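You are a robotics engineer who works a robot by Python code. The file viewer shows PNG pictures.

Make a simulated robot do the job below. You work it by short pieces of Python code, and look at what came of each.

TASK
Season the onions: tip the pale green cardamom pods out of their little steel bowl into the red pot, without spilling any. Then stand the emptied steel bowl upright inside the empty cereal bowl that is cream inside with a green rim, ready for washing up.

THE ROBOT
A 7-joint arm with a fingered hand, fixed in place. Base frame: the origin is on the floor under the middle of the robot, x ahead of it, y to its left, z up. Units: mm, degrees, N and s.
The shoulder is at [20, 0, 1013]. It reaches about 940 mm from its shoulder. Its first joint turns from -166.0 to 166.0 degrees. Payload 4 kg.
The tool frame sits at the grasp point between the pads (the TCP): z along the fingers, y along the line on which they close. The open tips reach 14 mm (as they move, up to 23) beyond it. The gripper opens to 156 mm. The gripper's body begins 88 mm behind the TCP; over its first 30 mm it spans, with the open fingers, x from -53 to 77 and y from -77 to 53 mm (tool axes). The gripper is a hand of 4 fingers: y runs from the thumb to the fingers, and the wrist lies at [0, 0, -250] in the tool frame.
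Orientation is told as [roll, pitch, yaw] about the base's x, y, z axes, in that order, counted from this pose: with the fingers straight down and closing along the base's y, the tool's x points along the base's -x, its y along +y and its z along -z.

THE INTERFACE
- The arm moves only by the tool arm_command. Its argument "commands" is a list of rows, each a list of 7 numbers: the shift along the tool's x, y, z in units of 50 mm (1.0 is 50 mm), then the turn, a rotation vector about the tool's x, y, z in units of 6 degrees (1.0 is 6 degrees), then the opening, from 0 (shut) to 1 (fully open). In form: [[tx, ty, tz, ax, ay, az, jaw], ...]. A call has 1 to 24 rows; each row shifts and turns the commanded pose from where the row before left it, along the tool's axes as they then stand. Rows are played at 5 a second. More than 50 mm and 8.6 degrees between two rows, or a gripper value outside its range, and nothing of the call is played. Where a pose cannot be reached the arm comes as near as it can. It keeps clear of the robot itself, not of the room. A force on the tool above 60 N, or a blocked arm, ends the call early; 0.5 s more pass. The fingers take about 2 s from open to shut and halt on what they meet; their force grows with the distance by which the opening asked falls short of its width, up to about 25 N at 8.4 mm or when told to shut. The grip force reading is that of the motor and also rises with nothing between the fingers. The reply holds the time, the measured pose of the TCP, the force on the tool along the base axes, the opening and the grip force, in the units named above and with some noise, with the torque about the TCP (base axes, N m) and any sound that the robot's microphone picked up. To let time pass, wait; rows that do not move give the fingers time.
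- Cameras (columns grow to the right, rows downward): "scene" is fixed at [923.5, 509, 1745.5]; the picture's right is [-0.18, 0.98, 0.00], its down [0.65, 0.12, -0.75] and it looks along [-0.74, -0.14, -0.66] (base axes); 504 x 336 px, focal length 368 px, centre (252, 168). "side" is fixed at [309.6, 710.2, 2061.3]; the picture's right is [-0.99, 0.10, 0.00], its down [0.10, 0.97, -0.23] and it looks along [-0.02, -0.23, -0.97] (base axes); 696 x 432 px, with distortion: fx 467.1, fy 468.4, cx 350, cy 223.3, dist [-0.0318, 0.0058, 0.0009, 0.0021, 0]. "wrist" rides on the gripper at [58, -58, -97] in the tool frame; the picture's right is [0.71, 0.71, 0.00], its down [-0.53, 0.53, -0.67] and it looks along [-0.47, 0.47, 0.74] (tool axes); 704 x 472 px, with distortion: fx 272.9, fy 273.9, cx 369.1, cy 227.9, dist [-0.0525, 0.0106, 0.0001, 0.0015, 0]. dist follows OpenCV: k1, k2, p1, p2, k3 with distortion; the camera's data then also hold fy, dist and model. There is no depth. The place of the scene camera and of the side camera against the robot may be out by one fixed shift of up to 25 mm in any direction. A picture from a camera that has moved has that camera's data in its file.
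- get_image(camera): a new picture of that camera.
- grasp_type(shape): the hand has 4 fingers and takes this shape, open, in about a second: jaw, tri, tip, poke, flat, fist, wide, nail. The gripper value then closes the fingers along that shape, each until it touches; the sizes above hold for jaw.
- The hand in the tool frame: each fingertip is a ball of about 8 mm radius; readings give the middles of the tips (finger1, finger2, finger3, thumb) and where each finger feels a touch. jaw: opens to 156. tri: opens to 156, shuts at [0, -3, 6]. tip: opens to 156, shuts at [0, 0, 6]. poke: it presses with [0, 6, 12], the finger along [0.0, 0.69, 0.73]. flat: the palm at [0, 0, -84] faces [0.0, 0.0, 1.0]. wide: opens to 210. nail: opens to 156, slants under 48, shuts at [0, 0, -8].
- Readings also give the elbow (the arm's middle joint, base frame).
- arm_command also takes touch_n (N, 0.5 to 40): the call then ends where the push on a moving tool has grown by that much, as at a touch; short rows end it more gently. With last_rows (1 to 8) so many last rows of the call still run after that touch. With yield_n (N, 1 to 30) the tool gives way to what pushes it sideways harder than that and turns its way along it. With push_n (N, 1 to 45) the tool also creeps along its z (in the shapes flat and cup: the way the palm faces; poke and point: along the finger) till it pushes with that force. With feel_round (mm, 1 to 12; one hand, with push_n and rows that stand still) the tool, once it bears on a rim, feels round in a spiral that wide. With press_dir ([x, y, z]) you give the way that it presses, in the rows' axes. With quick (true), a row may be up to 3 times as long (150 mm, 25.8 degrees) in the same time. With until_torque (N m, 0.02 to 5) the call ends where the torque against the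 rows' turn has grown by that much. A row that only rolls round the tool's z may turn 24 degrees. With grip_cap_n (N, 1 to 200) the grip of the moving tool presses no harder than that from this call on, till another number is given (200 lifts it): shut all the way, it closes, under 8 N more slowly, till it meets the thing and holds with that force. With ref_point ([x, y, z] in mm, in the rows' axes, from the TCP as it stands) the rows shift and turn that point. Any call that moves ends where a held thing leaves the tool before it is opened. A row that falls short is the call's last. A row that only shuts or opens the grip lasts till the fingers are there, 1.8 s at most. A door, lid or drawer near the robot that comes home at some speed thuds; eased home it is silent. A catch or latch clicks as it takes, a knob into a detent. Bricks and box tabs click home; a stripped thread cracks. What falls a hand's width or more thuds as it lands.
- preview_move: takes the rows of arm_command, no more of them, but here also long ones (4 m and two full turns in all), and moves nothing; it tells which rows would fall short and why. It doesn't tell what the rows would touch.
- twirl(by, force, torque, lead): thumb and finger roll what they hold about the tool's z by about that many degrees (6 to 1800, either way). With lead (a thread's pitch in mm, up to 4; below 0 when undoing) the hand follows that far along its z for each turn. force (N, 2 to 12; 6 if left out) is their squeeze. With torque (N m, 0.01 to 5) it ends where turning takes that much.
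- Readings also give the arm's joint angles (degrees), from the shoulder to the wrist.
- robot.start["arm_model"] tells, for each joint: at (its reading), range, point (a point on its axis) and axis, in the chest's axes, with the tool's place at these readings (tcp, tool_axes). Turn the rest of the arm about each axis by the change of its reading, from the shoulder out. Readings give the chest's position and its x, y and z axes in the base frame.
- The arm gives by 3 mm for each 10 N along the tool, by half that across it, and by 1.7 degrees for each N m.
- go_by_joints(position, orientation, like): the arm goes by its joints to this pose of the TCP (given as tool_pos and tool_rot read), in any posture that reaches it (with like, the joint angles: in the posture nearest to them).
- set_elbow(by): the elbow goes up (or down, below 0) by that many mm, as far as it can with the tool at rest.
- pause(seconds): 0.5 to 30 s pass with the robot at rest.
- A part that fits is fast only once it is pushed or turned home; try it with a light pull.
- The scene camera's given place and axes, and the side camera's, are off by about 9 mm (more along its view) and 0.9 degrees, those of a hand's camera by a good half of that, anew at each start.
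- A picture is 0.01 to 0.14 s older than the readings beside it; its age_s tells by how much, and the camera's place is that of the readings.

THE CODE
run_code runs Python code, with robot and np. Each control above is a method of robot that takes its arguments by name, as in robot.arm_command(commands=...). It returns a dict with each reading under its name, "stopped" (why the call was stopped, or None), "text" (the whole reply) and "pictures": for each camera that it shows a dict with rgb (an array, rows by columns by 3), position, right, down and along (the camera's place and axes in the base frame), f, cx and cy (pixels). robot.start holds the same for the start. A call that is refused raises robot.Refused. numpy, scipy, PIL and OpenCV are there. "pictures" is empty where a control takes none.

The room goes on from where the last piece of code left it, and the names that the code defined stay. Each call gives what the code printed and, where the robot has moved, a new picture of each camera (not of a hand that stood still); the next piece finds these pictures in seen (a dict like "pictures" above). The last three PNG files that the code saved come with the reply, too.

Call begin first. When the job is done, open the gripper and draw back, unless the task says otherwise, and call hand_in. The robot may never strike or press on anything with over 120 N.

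Request:
begin()

```text
The code runs in /workdir/runs/start0.
time: 0.0
tool_pos: [530.4, 42.9, 1095.3]
tool_rot: [0.1, -0.1, 0.0]
wrist_force: [-0.6, 0.5, -0.3]
ft_torque: [0.01, 0.03, -0.03]
grip_width: 155.9
gripper_force: 0.1
shape: jaw
fingertips: [[86.6, -0.1, 5.9], [-0.4, 86.3, 6.1], [-86.1, -0.8, 5.9], [0.2, -85.8, 5.6]]
joint angles: [29.5, 27.1, 52.0, 69.6, 159.0, -92.7, 108.2]
elbow: [181.3, -58.8, 1295.0]
chest position: [0.3, 0.1, 1013.3]
chest axes: [[1.0, 0.0, 0.0], [0.0, 1.0, 0.0], [0.0, 0.0, 1.0]]
at 0 s; pictures: scene, wrist, side
```

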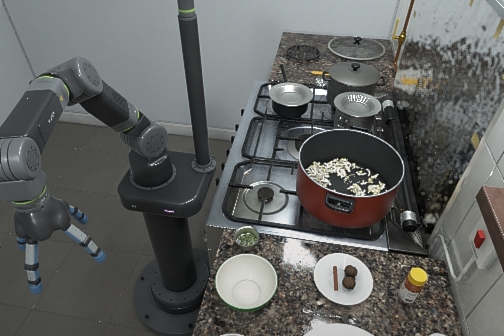

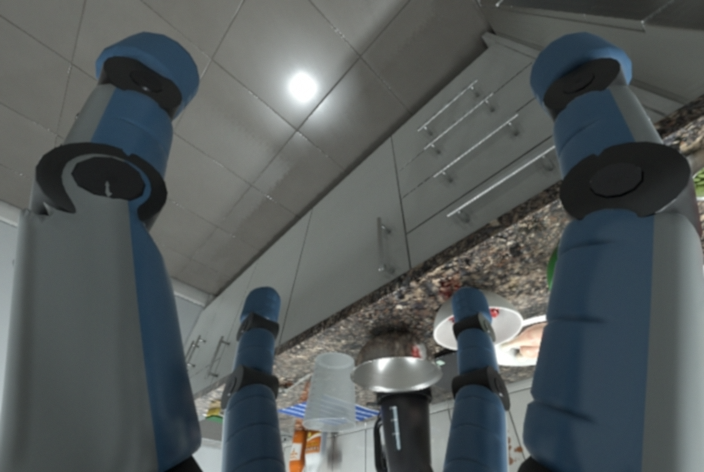

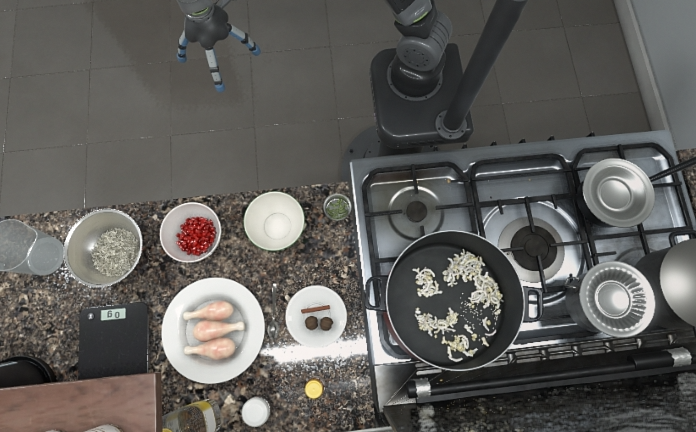

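```python
import json
from PIL import Image
s=robot.start
print(s.keys())
for k,v in s.items():
    if k!='pictures': print(k,v)
for c,p in s['pictures'].items():
    print(c,{k:(v if k!='rgb' else v.shape) for k,v in p.items()})
def zoom(p,box,sc,name):
    im=Image.fromarray(p['rgb']).crop(box)
    im=im.resize((im.width*sc,im.height*sc),Image.BICUBIC); im.save(name)
zoom(s['pictures']['scene'],(190,110,430,330),4,'a.png')
zoom(s['pictures']['side'],(230,160,550,390),4,'b.png')
```

```text
dict_keys(['stopped', 'text', 'time', 'tool_pos', 'tool_rot', 'wrist_force', 'ft_torque', 'grip_width', 'gripper_force', 'shape', 'fingertips', 'joint angles', 'elbow', 'chest position', 'chest axes', 'pictures', 'arm_model'])
stopped None
text time: 0.0
tool_pos: [530.4, 42.9, 1095.3]
tool_rot: [0.1, -0.1, 0.0]
wrist_force: [-0.6, 0.5, -0.3]
ft_torque: [0.01, 0.03, -0.03]
grip_width: 155.9
gripper_force: 0.1
shape: jaw
fingertips: [[86.6, -0.1, 5.9], [-0.4, 86.3, 6.1], [-86.1, -0.8, 5.9], [0.2, -85.8, 5.6]]
joint angles: [29.5, 27.1, 52.0, 69.6, 159.0, -92.7, 108.2]
elbow: [181.3, -58.8, 1295.0]
chest position: [0.3, 0.1, 1013.3]
chest axes: [[1.0, 0.0, 0.0], [0.0, 1.0, 0.0], [0.0, 0.0, 1.0]]
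time 0.0
tool_pos [530.4, 42.9, 1095.3]
tool_rot [0.1, -0.1, 0.0]
wrist_force [-0.6, 0.5, -0.3]
ft_torque [0.01, 0.03, -0.03]
grip_width 155.9
gripper_force 0.1
shape jaw
fingertips [[86.6, -0.1, 5.9], [-0.4, 86.3, 6.1], [-86.1, -0.8, 5.9], [0.2, -85.8, 5.6]]
joint angles [29.5, 27.1, 52.0, 69.6, 159.0, -92.7, 108.2]
elbow [181.3, -58.8, 1295.0]
chest position [0.3, 0.1, 1013.3]
chest axes [[1.0, 0.0, 0.0], [0.0, 1.0, 0.0], [0.0, 0.0, 1.0]]
arm_model {'at': [29.53, 27.09, 51.99, 69.61, 158.95, -92.72, 108.15], 'range': [[-164.0, 164.0], [-84.0, 118.0], [-147.0, 147.0], [2.0, 147.0], [-164.0, 164.0], [-115.0, 55.0], [-172.0, 172.0]], 'point': [[20.0, 0.0, -164.7], [20.0, 0.0, 0.0], [58.7, -21.9, 87.0], [181.3, -57.6, 279.5], [294.6, -34.6, 319.8], [529.7, 42.5, 331.5], [529.7, 42.5, 261.5]], 'axis': [[0.0, 0.0, -1.0], [0.4929, 0.8701, 0.0], [0.3962, -0.2245, 0.8903], [-0.3068, 0.8816, 0.3588], [0.9492, 0.311, 0.0473], [0.3114, -0.9503, 0.0], [-0.0001, 0.0, -1.0]], 'slides': [False, False, False, False, False, False, False], 'tcp': [529.7, 42.5, 81.1], 'tool_axes': [[-1.0, 0.0001, 0.0001], [0.0001, 1.0, 0.0], [-0.0001, 0.0, -1.0]]}
scene {'position': array([ 923.5,  509. , 1745.5]), 'right': array([-0.1798,  0.9837,  0.    ]), 'down': array([ 0.6473,  0.1183, -0.753 ]), 'along': array([-0.7408, -0.1354, -0.658 ]), 'f': 367.9, 'cx': 252.0, 'cy': 168.0, 'age_s': 0.102, 'rgb': (336, 504, 3)}
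wrist {'position': array([ 472.5,  -15.3, 1191.2]), 'right': array([-0.7068,  0.7074, -0.0016]), 'down': array([0.5255, 0.5265, 0.6683]), 'along': array([ 0.4736,  0.4716, -0.7439]), 'f': 272.9, 'cx': 369.1, 'cy': 227.9, 'fy': 273.9, 'dist': array([-0.0525,  0.0106,  0.0001,  0.0015,  0.    ]), 'model': 'radial', 'age_s': 0.029, 'rgb': (472, 704, 3)}
side {'position': array([ 309.6,  710.2, 2061.3]), 'right': array([-0.9948,  0.1014,  0.    ]), 'down': array([ 0.0987,  0.9679, -0.231 ]), 'along': array([-0.0234, -0.2298, -0.973 ]), 'f': 467.1, 'cx': 350.0, 'cy': 223.3, 'fy': 468.4, 'dist': array([-0.0318,  0.0058,  0.0009,  0.0021,  0.    ]), 'model': 'radial', 'age_s': 0.105, 'rgb': (432, 696, 3)}
at 0 s; pictures: a.png, b.png
```

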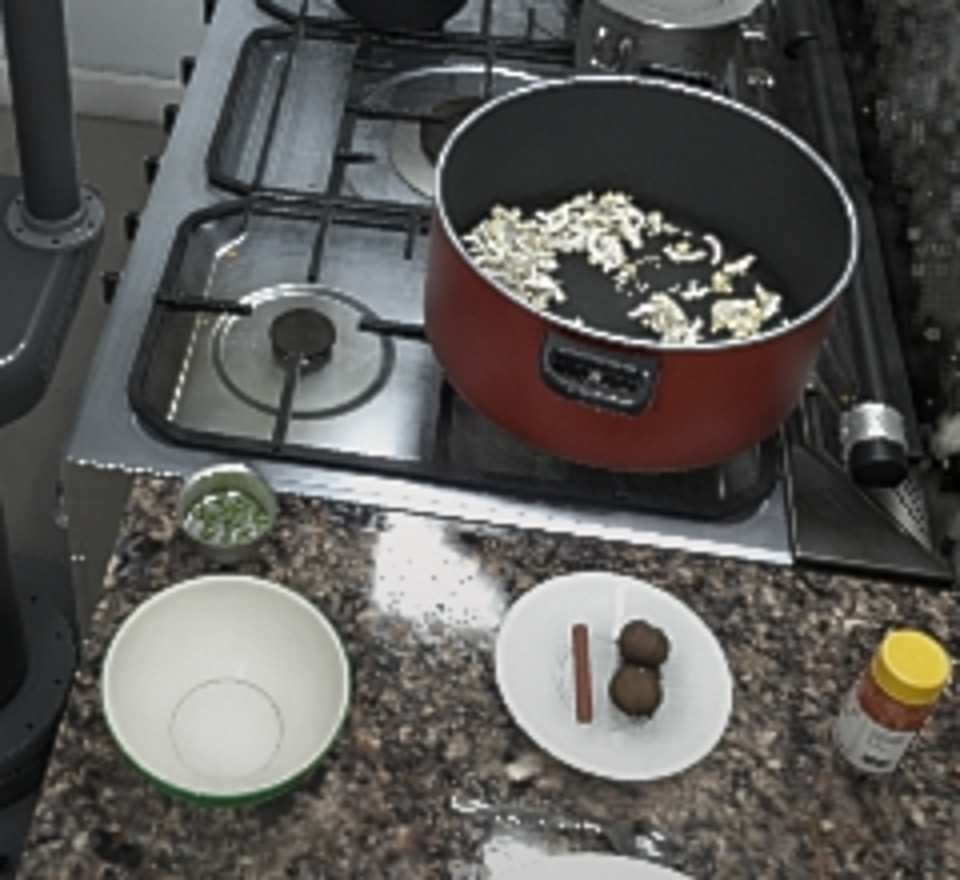

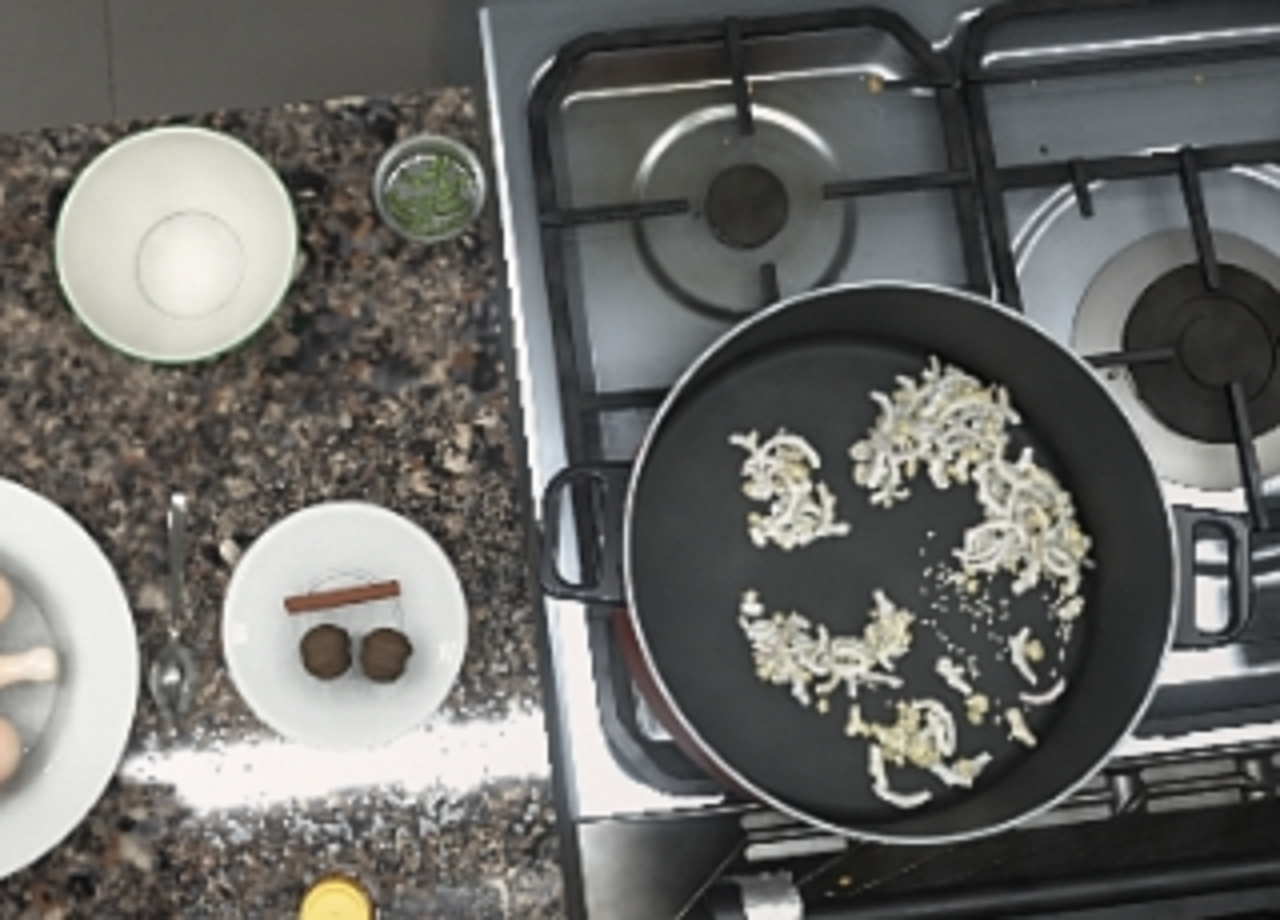

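```python
import cv2
from scipy.spatial.transform import Rotation as Rot
from scipy.optimize import least_squares
def Kd(p):
    K=np.array([[p['f'],0,p['cx']],[0,p.get('fy',p['f']),p['cy']],[0,0,1.]])
    d=np.array(p.get('dist',np.zeros(5)),float)
    return K,d
def Rc(p): return np.array([p['right'],p['down'],p['along']],float)
def ray(p,u,v):
    K,d=Kd(p)
    n=cv2.undistortPointsIter(np.array([[[u,v]]],float),K,d,None,None,(3,50,1e-9))[0,0]
    r=Rc(p).T@np.array([n[0],n[1],1]); return np.array(p['position'],float),r/np.linalg.norm(r)
def proj(p,X):
    X=np.atleast_2d(np.array(X,float)); K,d=Kd(p)
    c=(X-p['position'])@Rc(p).T
    return cv2.projectPoints(c,np.zeros(3),np.zeros(3),K,d)[0][:,0]
def onz(p,u,v,z):
    o,r=ray(p,u,v); return o+r*(z-o[2])/r[2]
def tri(*obs):
    A=np.zeros((3,3));b=np.zeros(3)
    rs=[ray(*o) for o in obs]
    for o,r in rs:
        M=np.eye(3)-np.outer(r,r);A+=M;b+=M@o
    X=np.linalg.solve(A,b)
    return X,[np.linalg.norm(np.cross(X-o,r)) for o,r in rs]
sc=s['pictures']['scene'];sd=s['pictures']['side']
A=lambda x,y:(sc,190+x/4,110+y/4)
B=lambda x,y:(sd,230+x/4,160+y/4)
print('steel rim',tri(A(228,505),B(429,188)))
print('cream rim',tri(A(226,685),B(177,244)))
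print('cream bot',tri(A(226,729),B(190,264)))
print('nutmeg',tri(A(643,643),B(385,655)),tri(A(636,690),B(326,652)))
print('cinn',tri(A(580,626),B(399,588)),tri(A(585,721),B(286,605)))
print('yellow',tri(A(912,660),(sd,314,389)))
print('burner',tri(A(302,335),B(747,206)))
def fitcirc(obs,x0):
    def f(x):
        r=[]
        for p,u,v in obs:
            P=onz(p,u,v,x[2]); r.append(np.hypot(P[0]-x[0],P[1]-x[1])-x[3])
        return r
    o=least_squares(f,x0); return o.x,np.round(o.fun,1)
print('pot',fitcirc([A(437,185),A(600,76),A(858,240),A(690,346),A(520,303),A(780,118),A(490,100),B(627,560),B(880,283),B(1177,560),B(930,842),B(710,345),B(1100,770),B(720,765)],[100,700,1050,140]))
print('cream',fitcirc([A(103,680),A(226,576),A(350,680),A(230,797),B(57,245),B(177,127),B(298,240),B(180,361)],[450,450,950,70]))
print('steel',fitcirc([A(179,505),A(228,464),A(278,508),A(228,548),B(374,188),B(429,135),B(485,188),B(429,241)],[330,420,950,35]))
```

```text
steel rim (array([308.50573621, 392.32774057, 947.43971416]), [np.float64(10.252530996889254), np.float64(10.25253099688919)])
cream rim (array([461.78658442, 420.547104  , 978.22937102]), [np.float64(9.692071830458094), np.float64(9.692071830458014)])
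cream bot (array([461.38771547, 420.64203981, 928.6189649 ]), [np.float64(10.402364015938717), np.float64(10.40236401593887)])
nutmeg (array([360.03241127, 669.94073406, 936.80941919]), [np.float64(10.799010826887823), np.float64(10.799010826887903)]) (array([394.56445442, 664.93167205, 936.53013703]), [np.float64(10.60489916151228), np.float64(10.604899161512078)])
cinn (array([348.7409016 , 631.58785351, 928.57001451]), [np.float64(10.697938354472956), np.float64(10.697938354472647)]) (array([416.81506797, 635.12451415, 928.97387756]), [np.float64(10.41140966952845), np.float64(10.41140966952829)])
yellow (array([ 394.68595101,  806.27374815, 1010.18504032]), [np.float64(9.989250413232856), np.float64(9.989250413232611)])
burner (array([108.4009003 , 414.3039987 , 915.67626217]), [np.float64(11.71871685077956), np.float64(11.718716850779597)])
pot (array([  78.10449041,  650.28554265, 1072.88620892,  148.74731153]), array([  6.7,   2.8, -11.1,  -1.5,   6.4,   0.4,   9. ,  -0.8, -13.5,
        -6.8,   5.9,  -6.1,   2.6,   6. ]))
cream (array([460.03319552, 420.92652708, 983.49820614,  72.27725072]), array([  9.1,   4.2,  -9.4,  -2.8,   1.5, -10.7,  -1. ,   9.1]))
steel (array([307.76554889, 392.75688202, 949.09492585,  35.10577623]), array([  8.2,   5.4, -11.1,  -1.5,   1.6, -11.7,  -0. ,   9.2]))
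at 0 s; pictures: none, as the robot has not moved
```

```python
R0=np.diag([-1.,1,-1])
def Rof(rpy): return Rot.from_euler('xyz',rpy,degrees=True).as_matrix()@R0
def rpyof(R): return Rot.from_matrix(R@R0.T).as_euler('xyz',degrees=True)
last=dict(s); jaw=1.0
def pose(r=None):
    r=r or last
    return np.array(r['tool_pos'],float),Rof(r['tool_rot'])
def rows_to(P0,Ra,P1,Rb,j,step=30,ang=6,nmin=1):
    rv=Rot.from_matrix(Ra.T@Rb).as_rotvec()
    n=int(max(nmin,np.ceil(np.linalg.norm(P1-P0)/step),np.ceil(np.degrees(np.linalg.norm(rv))/ang)))
    rows=[];R=Ra.copy()
    for i in range(n):
        d=R.T@((P1-P0)/n)
        rows.append([*(d/50),*(np.degrees(rv)/n/6),j])
        R=R@Rot.from_rotvec(rv/n).as_matrix()
    return [[float(x) for x in r] for r in rows]
def show(r):
    print({k:r.get(k) for k in ['time','stopped','tool_pos','tool_rot','wrist_force','ft_torque','grip_width','gripper_force','joint angles','elbow']})
def cmd(rows,**kw):
    global last
    for i in range(0,len(rows),24):
        last=robot.arm_command(commands=rows[i:i+24],**kw)
        if last['stopped']: print('STOPPED',last['text']); break
    return last
def move(P,R=None,step=30,ang=6,nmin=1,**kw):
    P0,Ra=pose()
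    if R is None: R=Ra
    r=cmd(rows_to(P0,Ra,np.array(P,float),R,jaw,step,ang,nmin),**kw); show(r); return r
def setjaw(j,n=1,**kw):
    global jaw
    jaw=j
    return cmd([[0,0,0,0,0,0,j]]*n,**kw)
r=move([530,43,1200],Rof([0,0,0]))
print(r['text'])
for j in [0.7,0.55,0.45,0.35]:
    r=setjaw(j); print(j,r['grip_width'],r['fingertips'])
r=setjaw(0.45)
print('pole',tri((sc,204,165),(sd,452,126)))
```

```text
{'time': 1.4, 'stopped': None, 'tool_pos': [529.4, 43.9, 1199.5], 'tool_rot': [0.1, -0.1, 0.0], 'wrist_force': [-0.7, 0.1, -1.3], 'ft_torque': [0.01, -0.01, 0.02], 'grip_width': 155.9, 'gripper_force': 0.1, 'joint angles': [19.0, 34.7, 56.8, 41.0, 148.4, -114.6, 108.1], 'elbow': [223.6, -36.5, 1269.7]}
time: 1.4
tool_pos: [529.4, 43.9, 1199.5]
tool_rot: [0.1, -0.1, 0.0]
wrist_force: [-0.7, 0.1, -1.3]
ft_torque: [0.01, -0.01, 0.02]
grip_width: 155.9
gripper_force: 0.1
shape: jaw
fingertips: [[86.6, -0.1, 5.9], [-0.4, 86.3, 6.1], [-86.1, -0.8, 5.9], [0.2, -85.8, 5.6]]
joint angles: [19.0, 34.7, 56.8, 41.0, 148.4, -114.6, 108.1]
elbow: [223.6, -36.5, 1269.7]
joints allow a turn about the tool's z of: [70.0, -280.0]
chest position: [0.3, 0.1, 1013.3]
chest axes: [[1.0, 0.0, 0.0], [0.0, 1.0, 0.0], [0.0, 0.0, 1.0]]
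0.7 107.8 [[62.0, 0.1, 6.0], [-0.4, 62.0, 5.9], [-61.9, 0.1, 6.0], [0.0, -63.9, 5.9]]
0.55 85.6 [[51.3, 0.3, 6.8], [-0.1, 50.6, 6.9], [-51.1, 0.8, 7.5], [-0.5, -51.0, 5.5]]
0.45 69.3 [[43.3, 0.3, 5.8], [0.0, 42.4, 6.1], [-43.7, 0.1, 6.0], [-0.1, -43.1, 6.2]]
0.35 53.9 [[34.8, -0.4, 6.1], [0.4, 35.5, 6.3], [-35.0, -0.5, 6.3], [-1.0, -35.2, 5.7]]
pole (array([-25.73871492, 173.68290405, 882.9748467 ]), [np.float64(13.863710568243535), np.float64(13.863710568243386)])
at 8 s; pictures: scene, wrist, side
```

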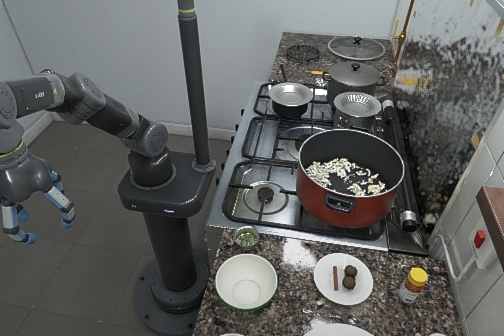

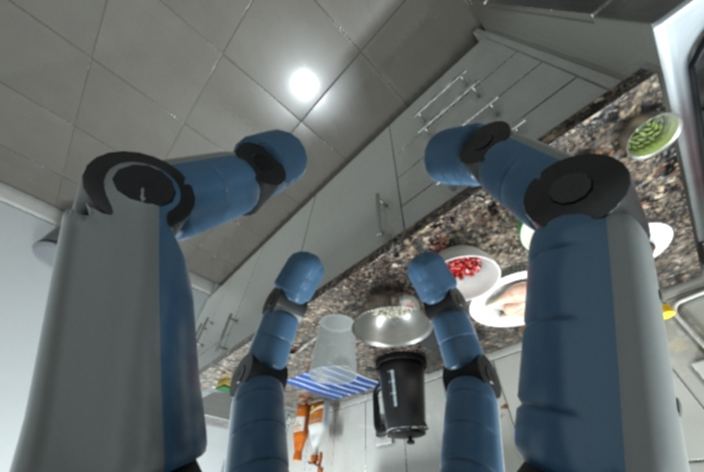

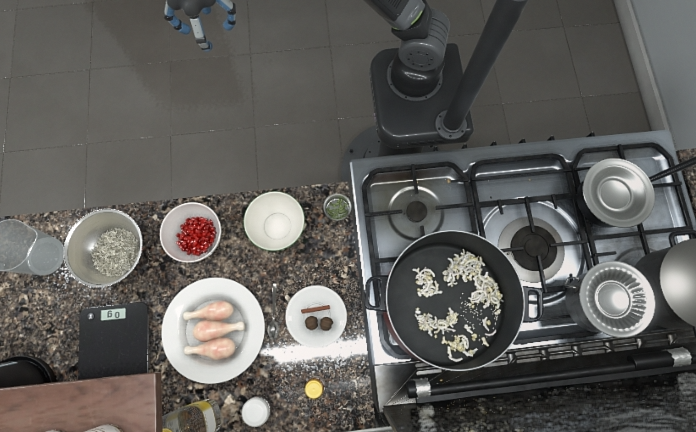

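```python
pics={}
for shp in ['tri','tip','jaw']:
    r=robot.grasp_type(shape=shp); last=r
    print(shp,r['fingertips'])
    r=setjaw(0.45); print(r['grip_width'],r['fingertips'])
    pics[shp]=robot.get_image(camera='wrist')['pictures']['wrist']
    pics[shp+'sc']=robot.get_image(camera='scene')['pictures']['scene']
r=setjaw(1.0)
im=np.hstack([pics['tri']['rgb'],pics['tip']['rgb']]);Image.fromarray(im).save('a.png')
im=np.hstack([pics[k+'sc']['rgb'][130:280,0:130] for k in ['tri','tip','jaw']]);Image.fromarray(im).resize((390*4,600),Image.BICUBIC).save('b.png')
P0,Ra=pose()
print(robot.preview_move(commands=rows_to(P0,Ra,np.array([330,380,1110.]),Rof([0,0,0]),1.0))['text'])
```

```text
tri [[84.7, 0.2, 7.7], [-0.4, 85.1, 6.5], [-84.9, -0.2, 6.7], [0.1, -85.3, 7.1]]
70.3 [[42.2, 0.1, 6.3], [0.5, 42.2, 6.2], [-41.7, -0.4, 6.2], [0.4, -42.5, 5.4]]
tip [[109.7, 0.4, -6.3], [-0.2, 85.3, 7.0], [-109.8, -0.1, -6.2], [0.0, -84.5, 6.8]]
70.9 [[108.3, -0.3, -4.8], [0.0, 42.6, 6.5], [-107.6, -0.5, -4.5], [-1.0, -42.8, 5.6]]
jaw [[87.2, 0.0, 5.9], [0.8, 85.2, 4.9], [-87.3, 0.1, 5.7], [-0.2, -85.2, 5.9]]
69.8 [[41.6, -0.2, 6.4], [-0.8, 43.3, 5.6], [-42.0, -0.5, 6.3], [0.0, -42.8, 6.2]]
every row is in reach
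fingertips at the last pose, as now bent (base frame): [[244.0, 378.0, 1103.0], [330.0, 464.0, 1103.0], [416.0, 378.0, 1102.0], [330.0, 292.0, 1103.0]]
at 20 s; pictures: scene, wrist, side, a.png, b.png
```

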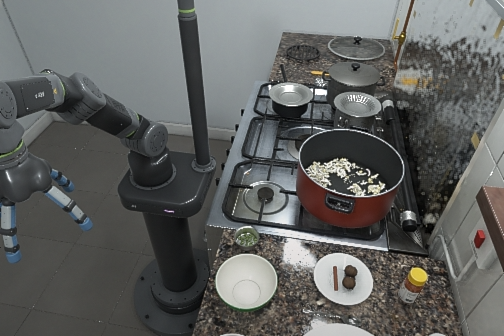

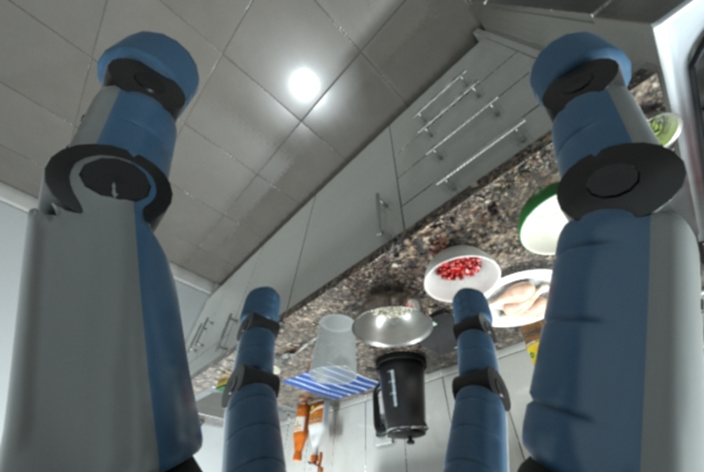

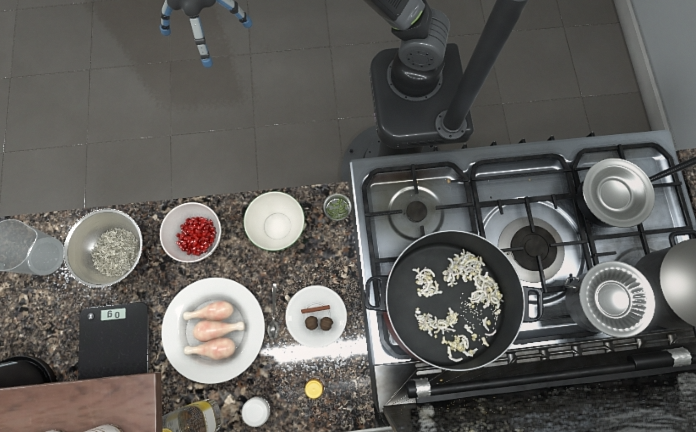

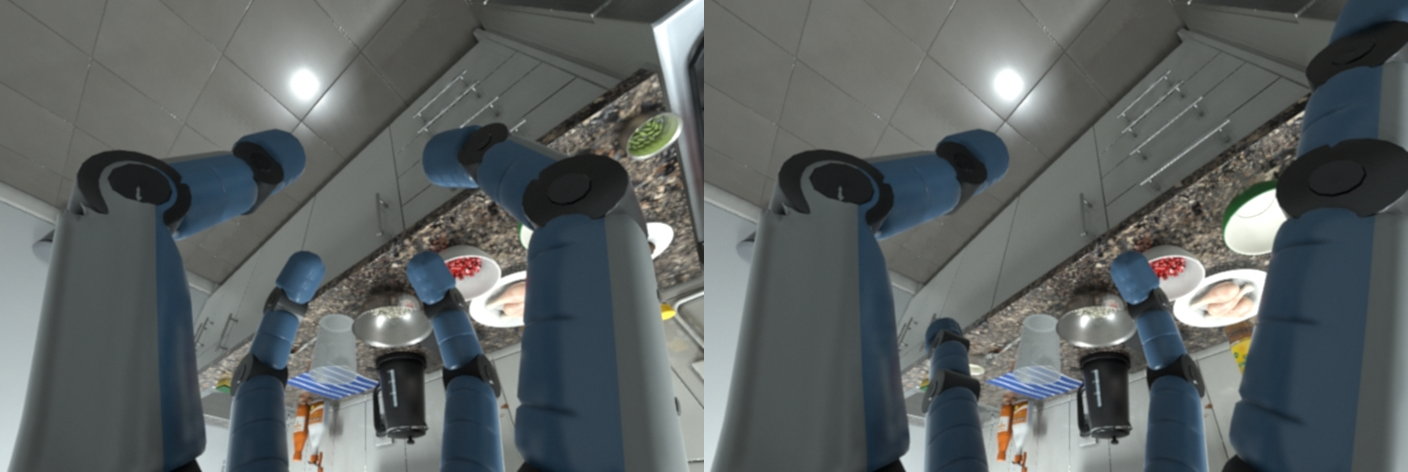

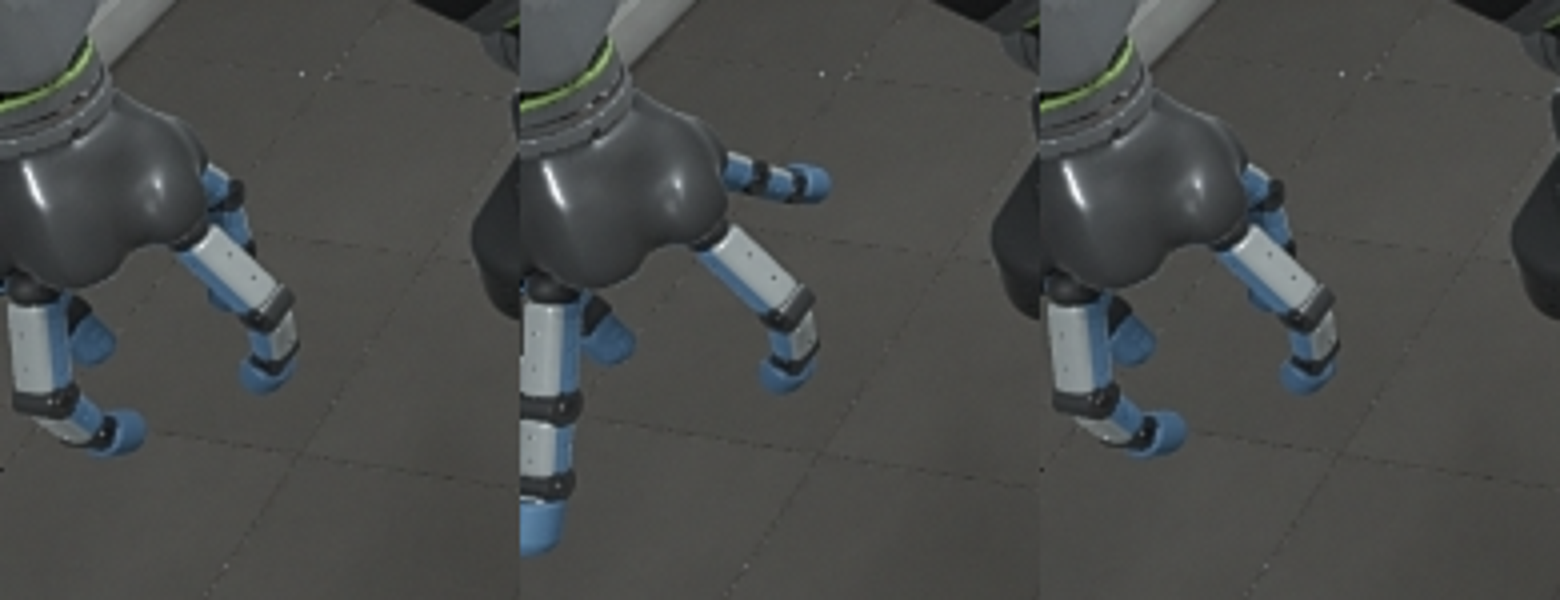

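```python
wt=dict(s['pictures']['wrist'])
P_s,R_s=pose(s)
wt['position']=R_s.T@(s['pictures']['wrist']['position']-P_s)
for k in ['right','down','along']: wt[k]=R_s.T@s['pictures']['wrist'][k]
print({k:wt[k] for k in ['position','right','down','along']})
def onplane(p,u,v,ax,val):
    o,r=ray(p,u,v); return o+r*(val-o[ax])/r[ax]
print('thumb .45',[np.round(onplane(wt,*uv,0,8),1) for uv in [(143,185),(260,160)]],[np.round(onplane(wt,*uv,0,0),1) for uv in [(280,158),(80,185),(235,148),(160,158),(250,133)]])
print('f1 .45',[np.round(onplane(wt,*uv,1,-8),1) for uv in [(572,187),(484,140)]],[np.round(onplane(wt,*uv,1,0),1) for uv in [(450,158),(630,180),(505,127),(560,150)]])
print(proj(wt,[[43,0,6],[0,43,6],[-43,0,6],[0,-43,6]]))
r=move([430,250,1150],Rof([0,0,0]))
r=move([330,380,1110],Rof([0,0,0]))
```

```text
{'position': array([ 57.73253482, -58.03235825, -96.10234034]), 'right': array([0.70680172, 0.70739828, 0.00160104]), 'down': array([-0.5266656 ,  0.527664  , -0.66646188]), 'along': array([-0.47230093,  0.47029949,  0.74554742])}
thumb .45 [array([  8. , -69.3, -53.5]), array([  8. , -54. , -23.7])] [array([  0. , -47.8,  -3.2]), array([  0. , -78.1, -54.2]), array([  0. , -61.6, -14.9]), array([  0. , -72.9, -36.7]), array([  0. , -60.9,  -2. ])]
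f1 .45 [array([ 65.7,  -8. , -50.4]), array([ 57.7,  -8. , -15.8])] [array([44.3,  0. ,  1.5]), array([ 75.3,   0. , -49.3]), array([65.4,  0. , -4.4]), array([ 71. ,   0. , -29.8])]
[[444.79900431 154.78882102]
 [424.75513115 256.28295033]
 [315.10273308 256.15819273]
 [295.63820848 154.84718885]]
{'time': 21.7, 'stopped': None, 'tool_pos': [429.1, 247.2, 1150.8], 'tool_rot': [0.1, -0.1, 0.0], 'wrist_force': [-0.4, 0.3, 0.6], 'ft_torque': [0.0, 0.0, 0.0], 'grip_width': 156.0, 'gripper_force': 0.1, 'joint angles': [11.3, 24.8, 64.0, 67.6, 157.5, -100.2, 136.3], 'elbow': [174.9, 1.5, 1303.1]}
{'time': 23.4, 'stopped': None, 'tool_pos': [330.8, 377.6, 1104.5], 'tool_rot': [-0.4, 0.4, -0.2], 'wrist_force': [-0.7, -0.1, -0.6], 'ft_torque': [0.0, -0.01, 0.02], 'grip_width': 156.0, 'gripper_force': 0.1, 'joint angles': [-7.7, 26.5, 63.1, 73.1, 156.7, -94.3, 156.6], 'elbow': [174.2, 54.5, 1295.8]}
at 23 s; pictures: scene, wrist, side
```

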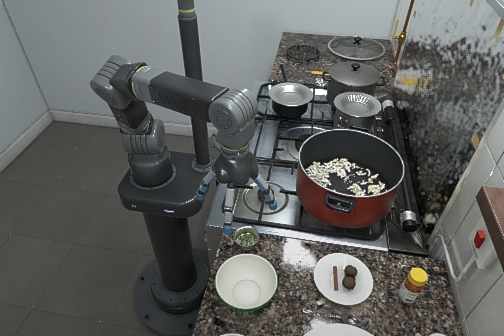

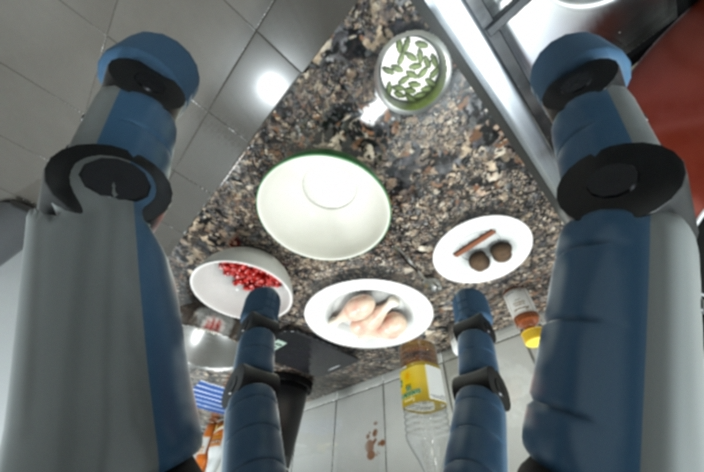

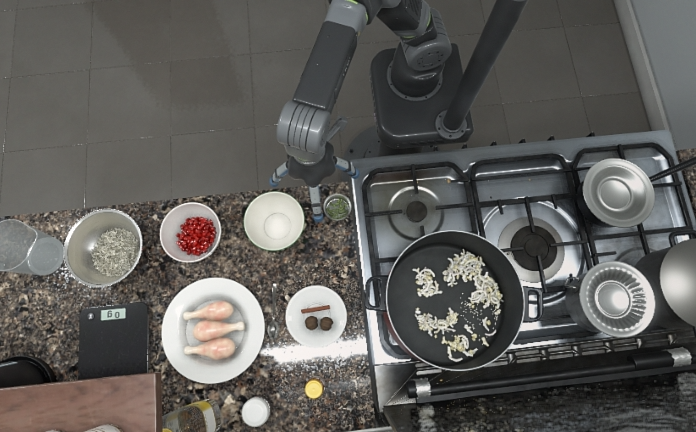

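```python
views=[]
def settle(t=0.6):
    global last
    last=robot.pause(seconds=t); return last
def snap(name=None):
    settle()
    r=robot.get_image(camera='wrist'); p=r['pictures']['wrist']
    p=dict(p); p['tp']=np.array(last['tool_pos']); p['tr']=np.array(last['tool_rot'])
    views.append(p); print(len(views)-1,p['tp'],p['tr'],p['position'])
    return p
snap()
move([320,385,1040],Rof([0,0,0]),step=20);snap()
move([340,390,1060],Rof([0,0,90]),ang=8);snap()
move([340,390,1060],Rof([0,0,170]),ang=8);snap()
im=np.vstack([np.hstack([views[0]['rgb'],views[1]['rgb']]),np.hstack([views[2]['rgb'],views[3]['rgb']])]);Image.fromarray(im).save('a.png')
```

```text
0 [ 330.9  377.7 1104.8] [-0.2  0.5  0. ] [ 273.3  320.8 1204.2]
{'time': 25.3, 'stopped': None, 'tool_pos': [319.8, 386.1, 1043.8], 'tool_rot': [-0.2, -0.2, 0.0], 'wrist_force': [1.1, -0.4, -0.4], 'ft_torque': [-0.01, 0.03, 0.01], 'grip_width': 156.0, 'gripper_force': 0.1, 'joint angles': [-6.6, 26.3, 62.4, 83.6, 156.6, -84.1, 159.0], 'elbow': [177.9, 53.1, 1298.3]}
1 [ 319.8  386.  1044. ] [-0.1 -0.2  0. ] [ 262.5  330.3 1140.6]
{'time': 28.9, 'stopped': None, 'tool_pos': [339.9, 392.0, 1059.6], 'tool_rot': [0.0, 0.0, 90.0], 'wrist_force': [-0.3, 0.8, -0.1], 'ft_torque': [0.0, -0.02, -0.01], 'grip_width': 156.0, 'gripper_force': 0.1, 'joint angles': [-2.5, 40.0, 79.7, 77.1, 140.7, -93.4, 76.3], 'elbow': [234.4, 44.7, 1256.5]}
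2 [ 340.1  392.4 1059.9] [ 0.   0.  89.9] [ 399.2  335.1 1156.5]
{'time': 32.3, 'stopped': None, 'tool_pos': [341.4, 391.1, 1059.1], 'tool_rot': [-0.2, -0.2, 170.1], 'wrist_force': [-0.8, 1.0, 0.2], 'ft_torque': [-0.02, 0.02, -0.01], 'grip_width': 156.0, 'gripper_force': 0.1, 'joint angles': [-1.1, 50.8, 93.2, 77.4, 128.3, -100.3, 3.2], 'elbow': [272.5, 40.8, 1222.4]}
3 [ 341.4  391.2 1059.2] [-1.000e-01 -1.000e-01  1.699e+02] [ 407.9  439.1 1155.9]
at 33 s; pictures: scene, wrist, side, a.png
```

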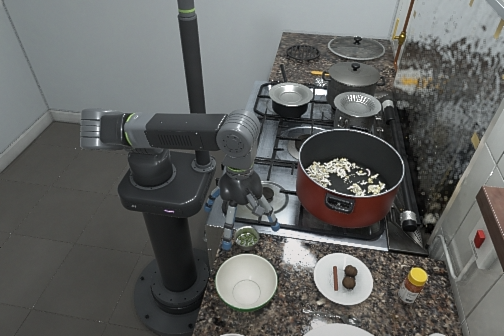

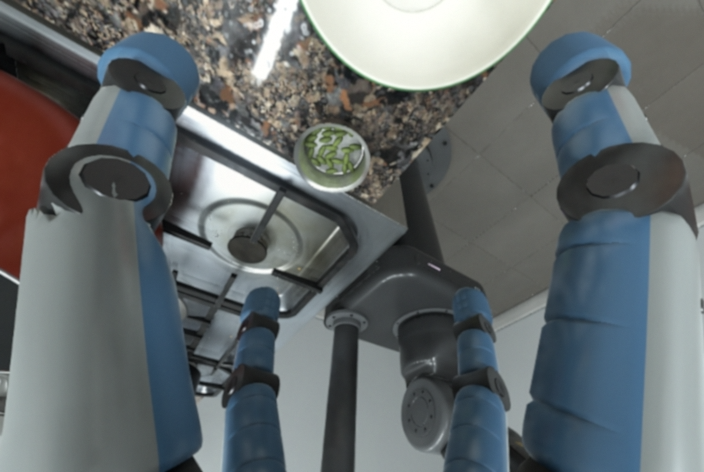

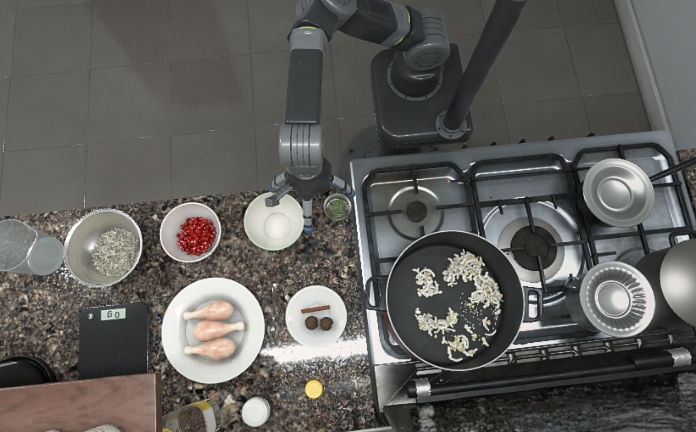

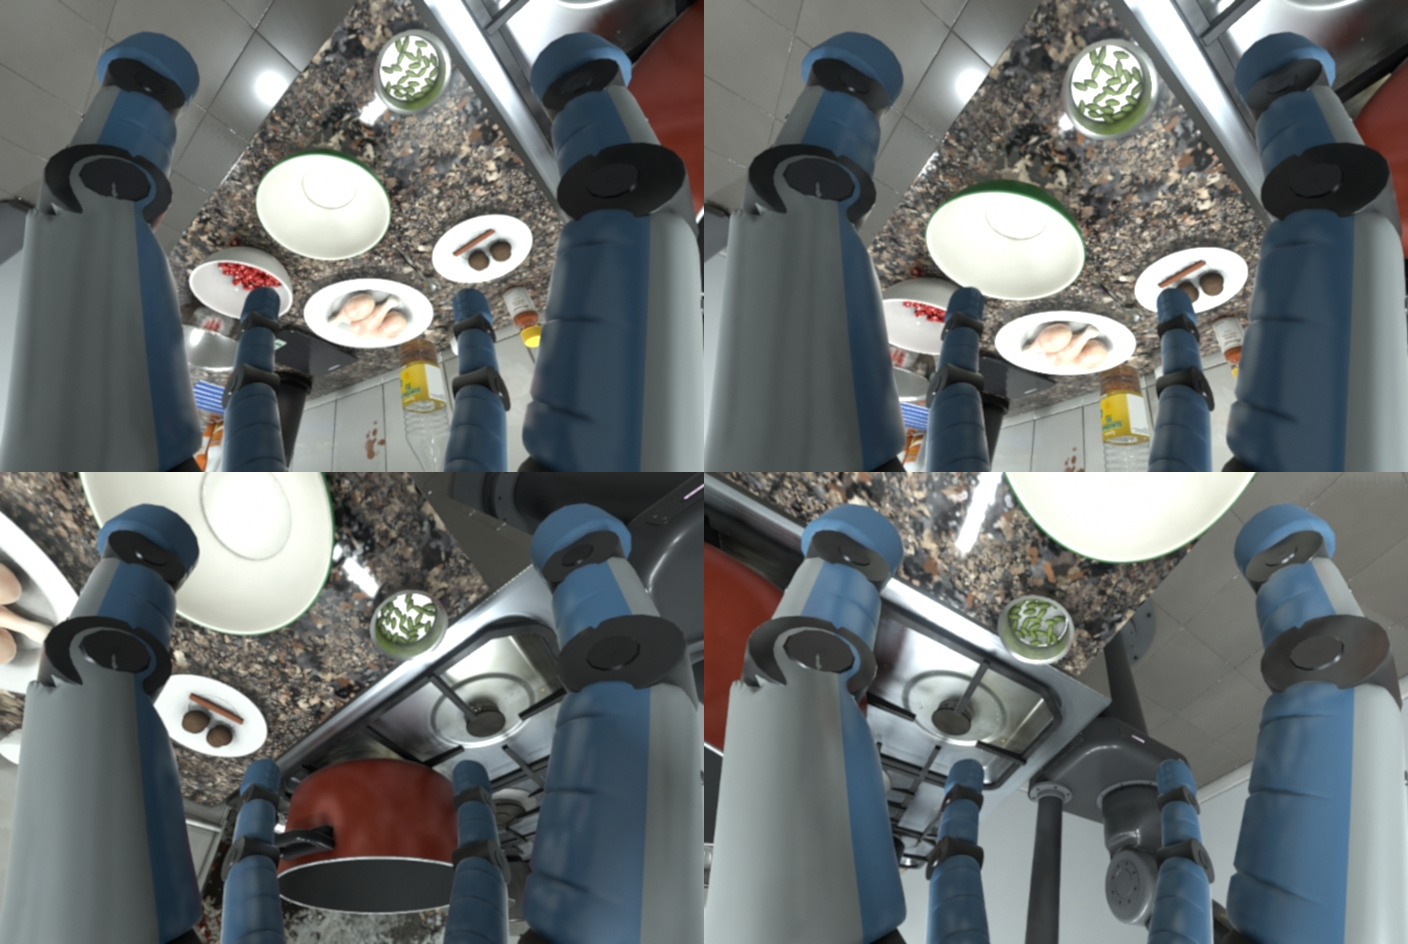

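```python
cs=[(413,72),(408,88),(408,152),(332,157)]
tiles=[]
for v,(cx,cy) in zip(views,cs):
    im=Image.fromarray(v['rgb']).crop((cx-60,cy-60,cx+60,cy+60)).resize((720,720),Image.BICUBIC)
    tiles.append(np.array(im))
Image.fromarray(np.vstack([np.hstack(tiles[:2]),np.hstack(tiles[2:])])).save('a.png')
```

```text
at 33 s; pictures: a.png
```

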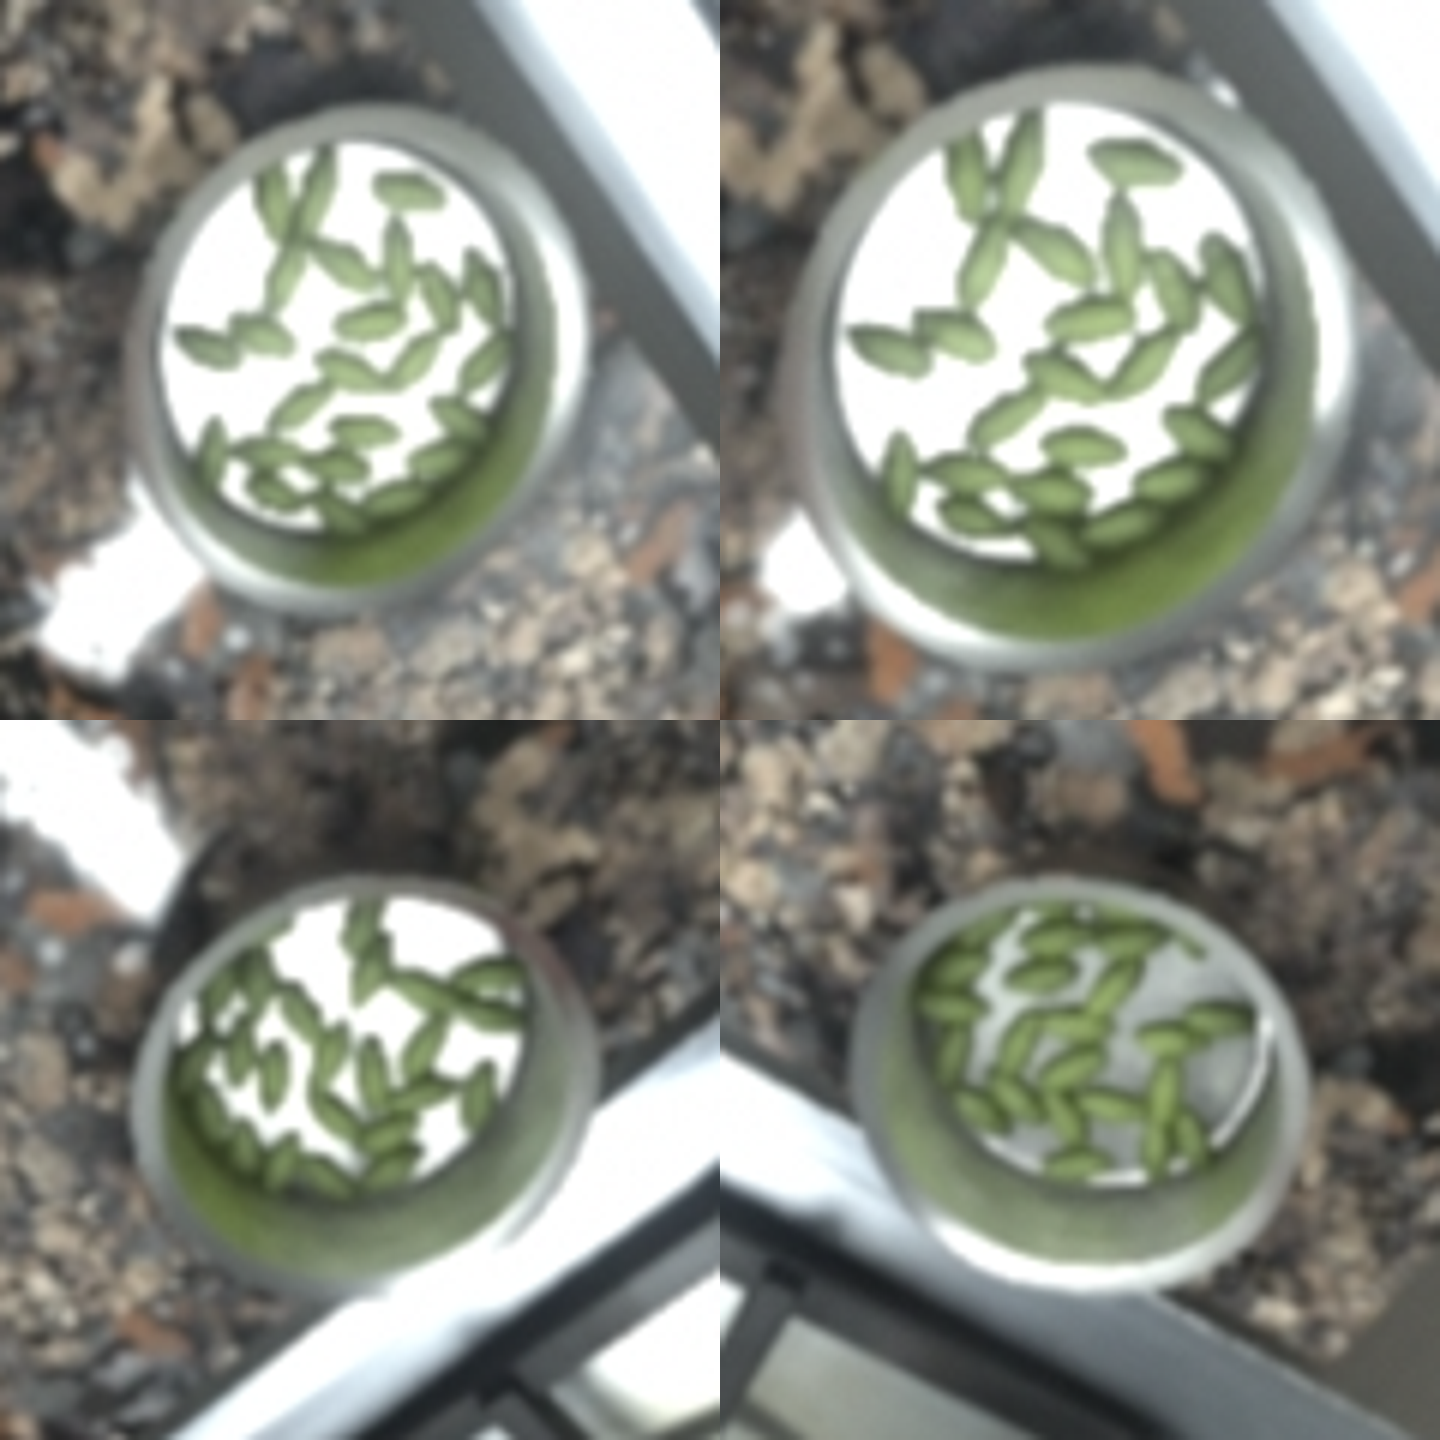

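```python
def campose(v,he):
    P=v['tp'];R=Rof(v['tr'])
    q=dict(v); Rw=np.array([wt0['right'],wt0['down'],wt0['along']]).T
    Rw=Rot.from_rotvec(np.radians(he[3:6])).as_matrix()@Rw
    q['position']=P+R@(wt0['position']+he[:3]); M=R@Rw
    q['right'],q['down'],q['along']=M[:,0],M[:,1],M[:,2]
    return q
# nominal camera in tool
ps=[];Ms=[]
for v in views:
    R=Rof(v['tr']);ps.append(R.T@(v['position']-v['tp']));Ms.append(R.T@Rc(v).T)
print(np.round(ps,1))
M=Rot.from_matrix(np.array(Ms)).mean().as_matrix()
wt0={'position':np.mean(ps,0),'right':M[:,0],'down':M[:,1],'along':M[:,2]}
print(wt0)
def ortho(v,z,x0=200,x1=560,y0=330,y1=700,res=0.5):
    xs=np.arange(x0,x1,res);ys=np.arange(y0,y1,res)
    X,Y=np.meshgrid(xs,ys);P=np.stack([X.ravel(),Y.ravel(),np.full(X.size,z)],1)
    c=(P-v['position'])@Rc(v).T
    x=c[:,0]/c[:,2];y=c[:,1]/c[:,2];r2=x*x+y*y;k=v.get('dist',np.zeros(5))
    f=1+k[0]*r2+k[1]*r2*r2
    u=v['f']*(x*f+2*k[2]*x*y+k[3]*(r2+2*x*x))+v['cx'];w=v.get('fy',v['f'])*(y*f+k[2]*(r2+2*y*y)+2*k[3]*x*y)+v['cy']
    u[c[:,2]<1]=-10
    return cv2.remap(v['rgb'],u.reshape(X.shape).astype('f'),w.reshape(X.shape).astype('f'),cv2.INTER_CUBIC)
os_=[ortho(v,910) for v in views]
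Image.fromarray(np.vstack([np.hstack(os_[:2]),np.hstack(os_[2:])])).save('a.png')
```

```text
[[ 58.5 -57.2 -98.7]
 [ 57.  -55.9 -96.7]
 [ 57.2 -59.2 -96.6]
 [ 56.9 -59.  -96.7]]
{'position': array([ 57.38124433, -57.82552061, -97.17326509]), 'right': array([7.07679246e-01, 7.06533589e-01, 6.11107245e-04]), 'down': array([-0.52556562,  0.52699551, -0.66787463]), 'along': array([-0.47219791,  0.47231983,  0.74427355])}
at 33 s; pictures: a.png
```

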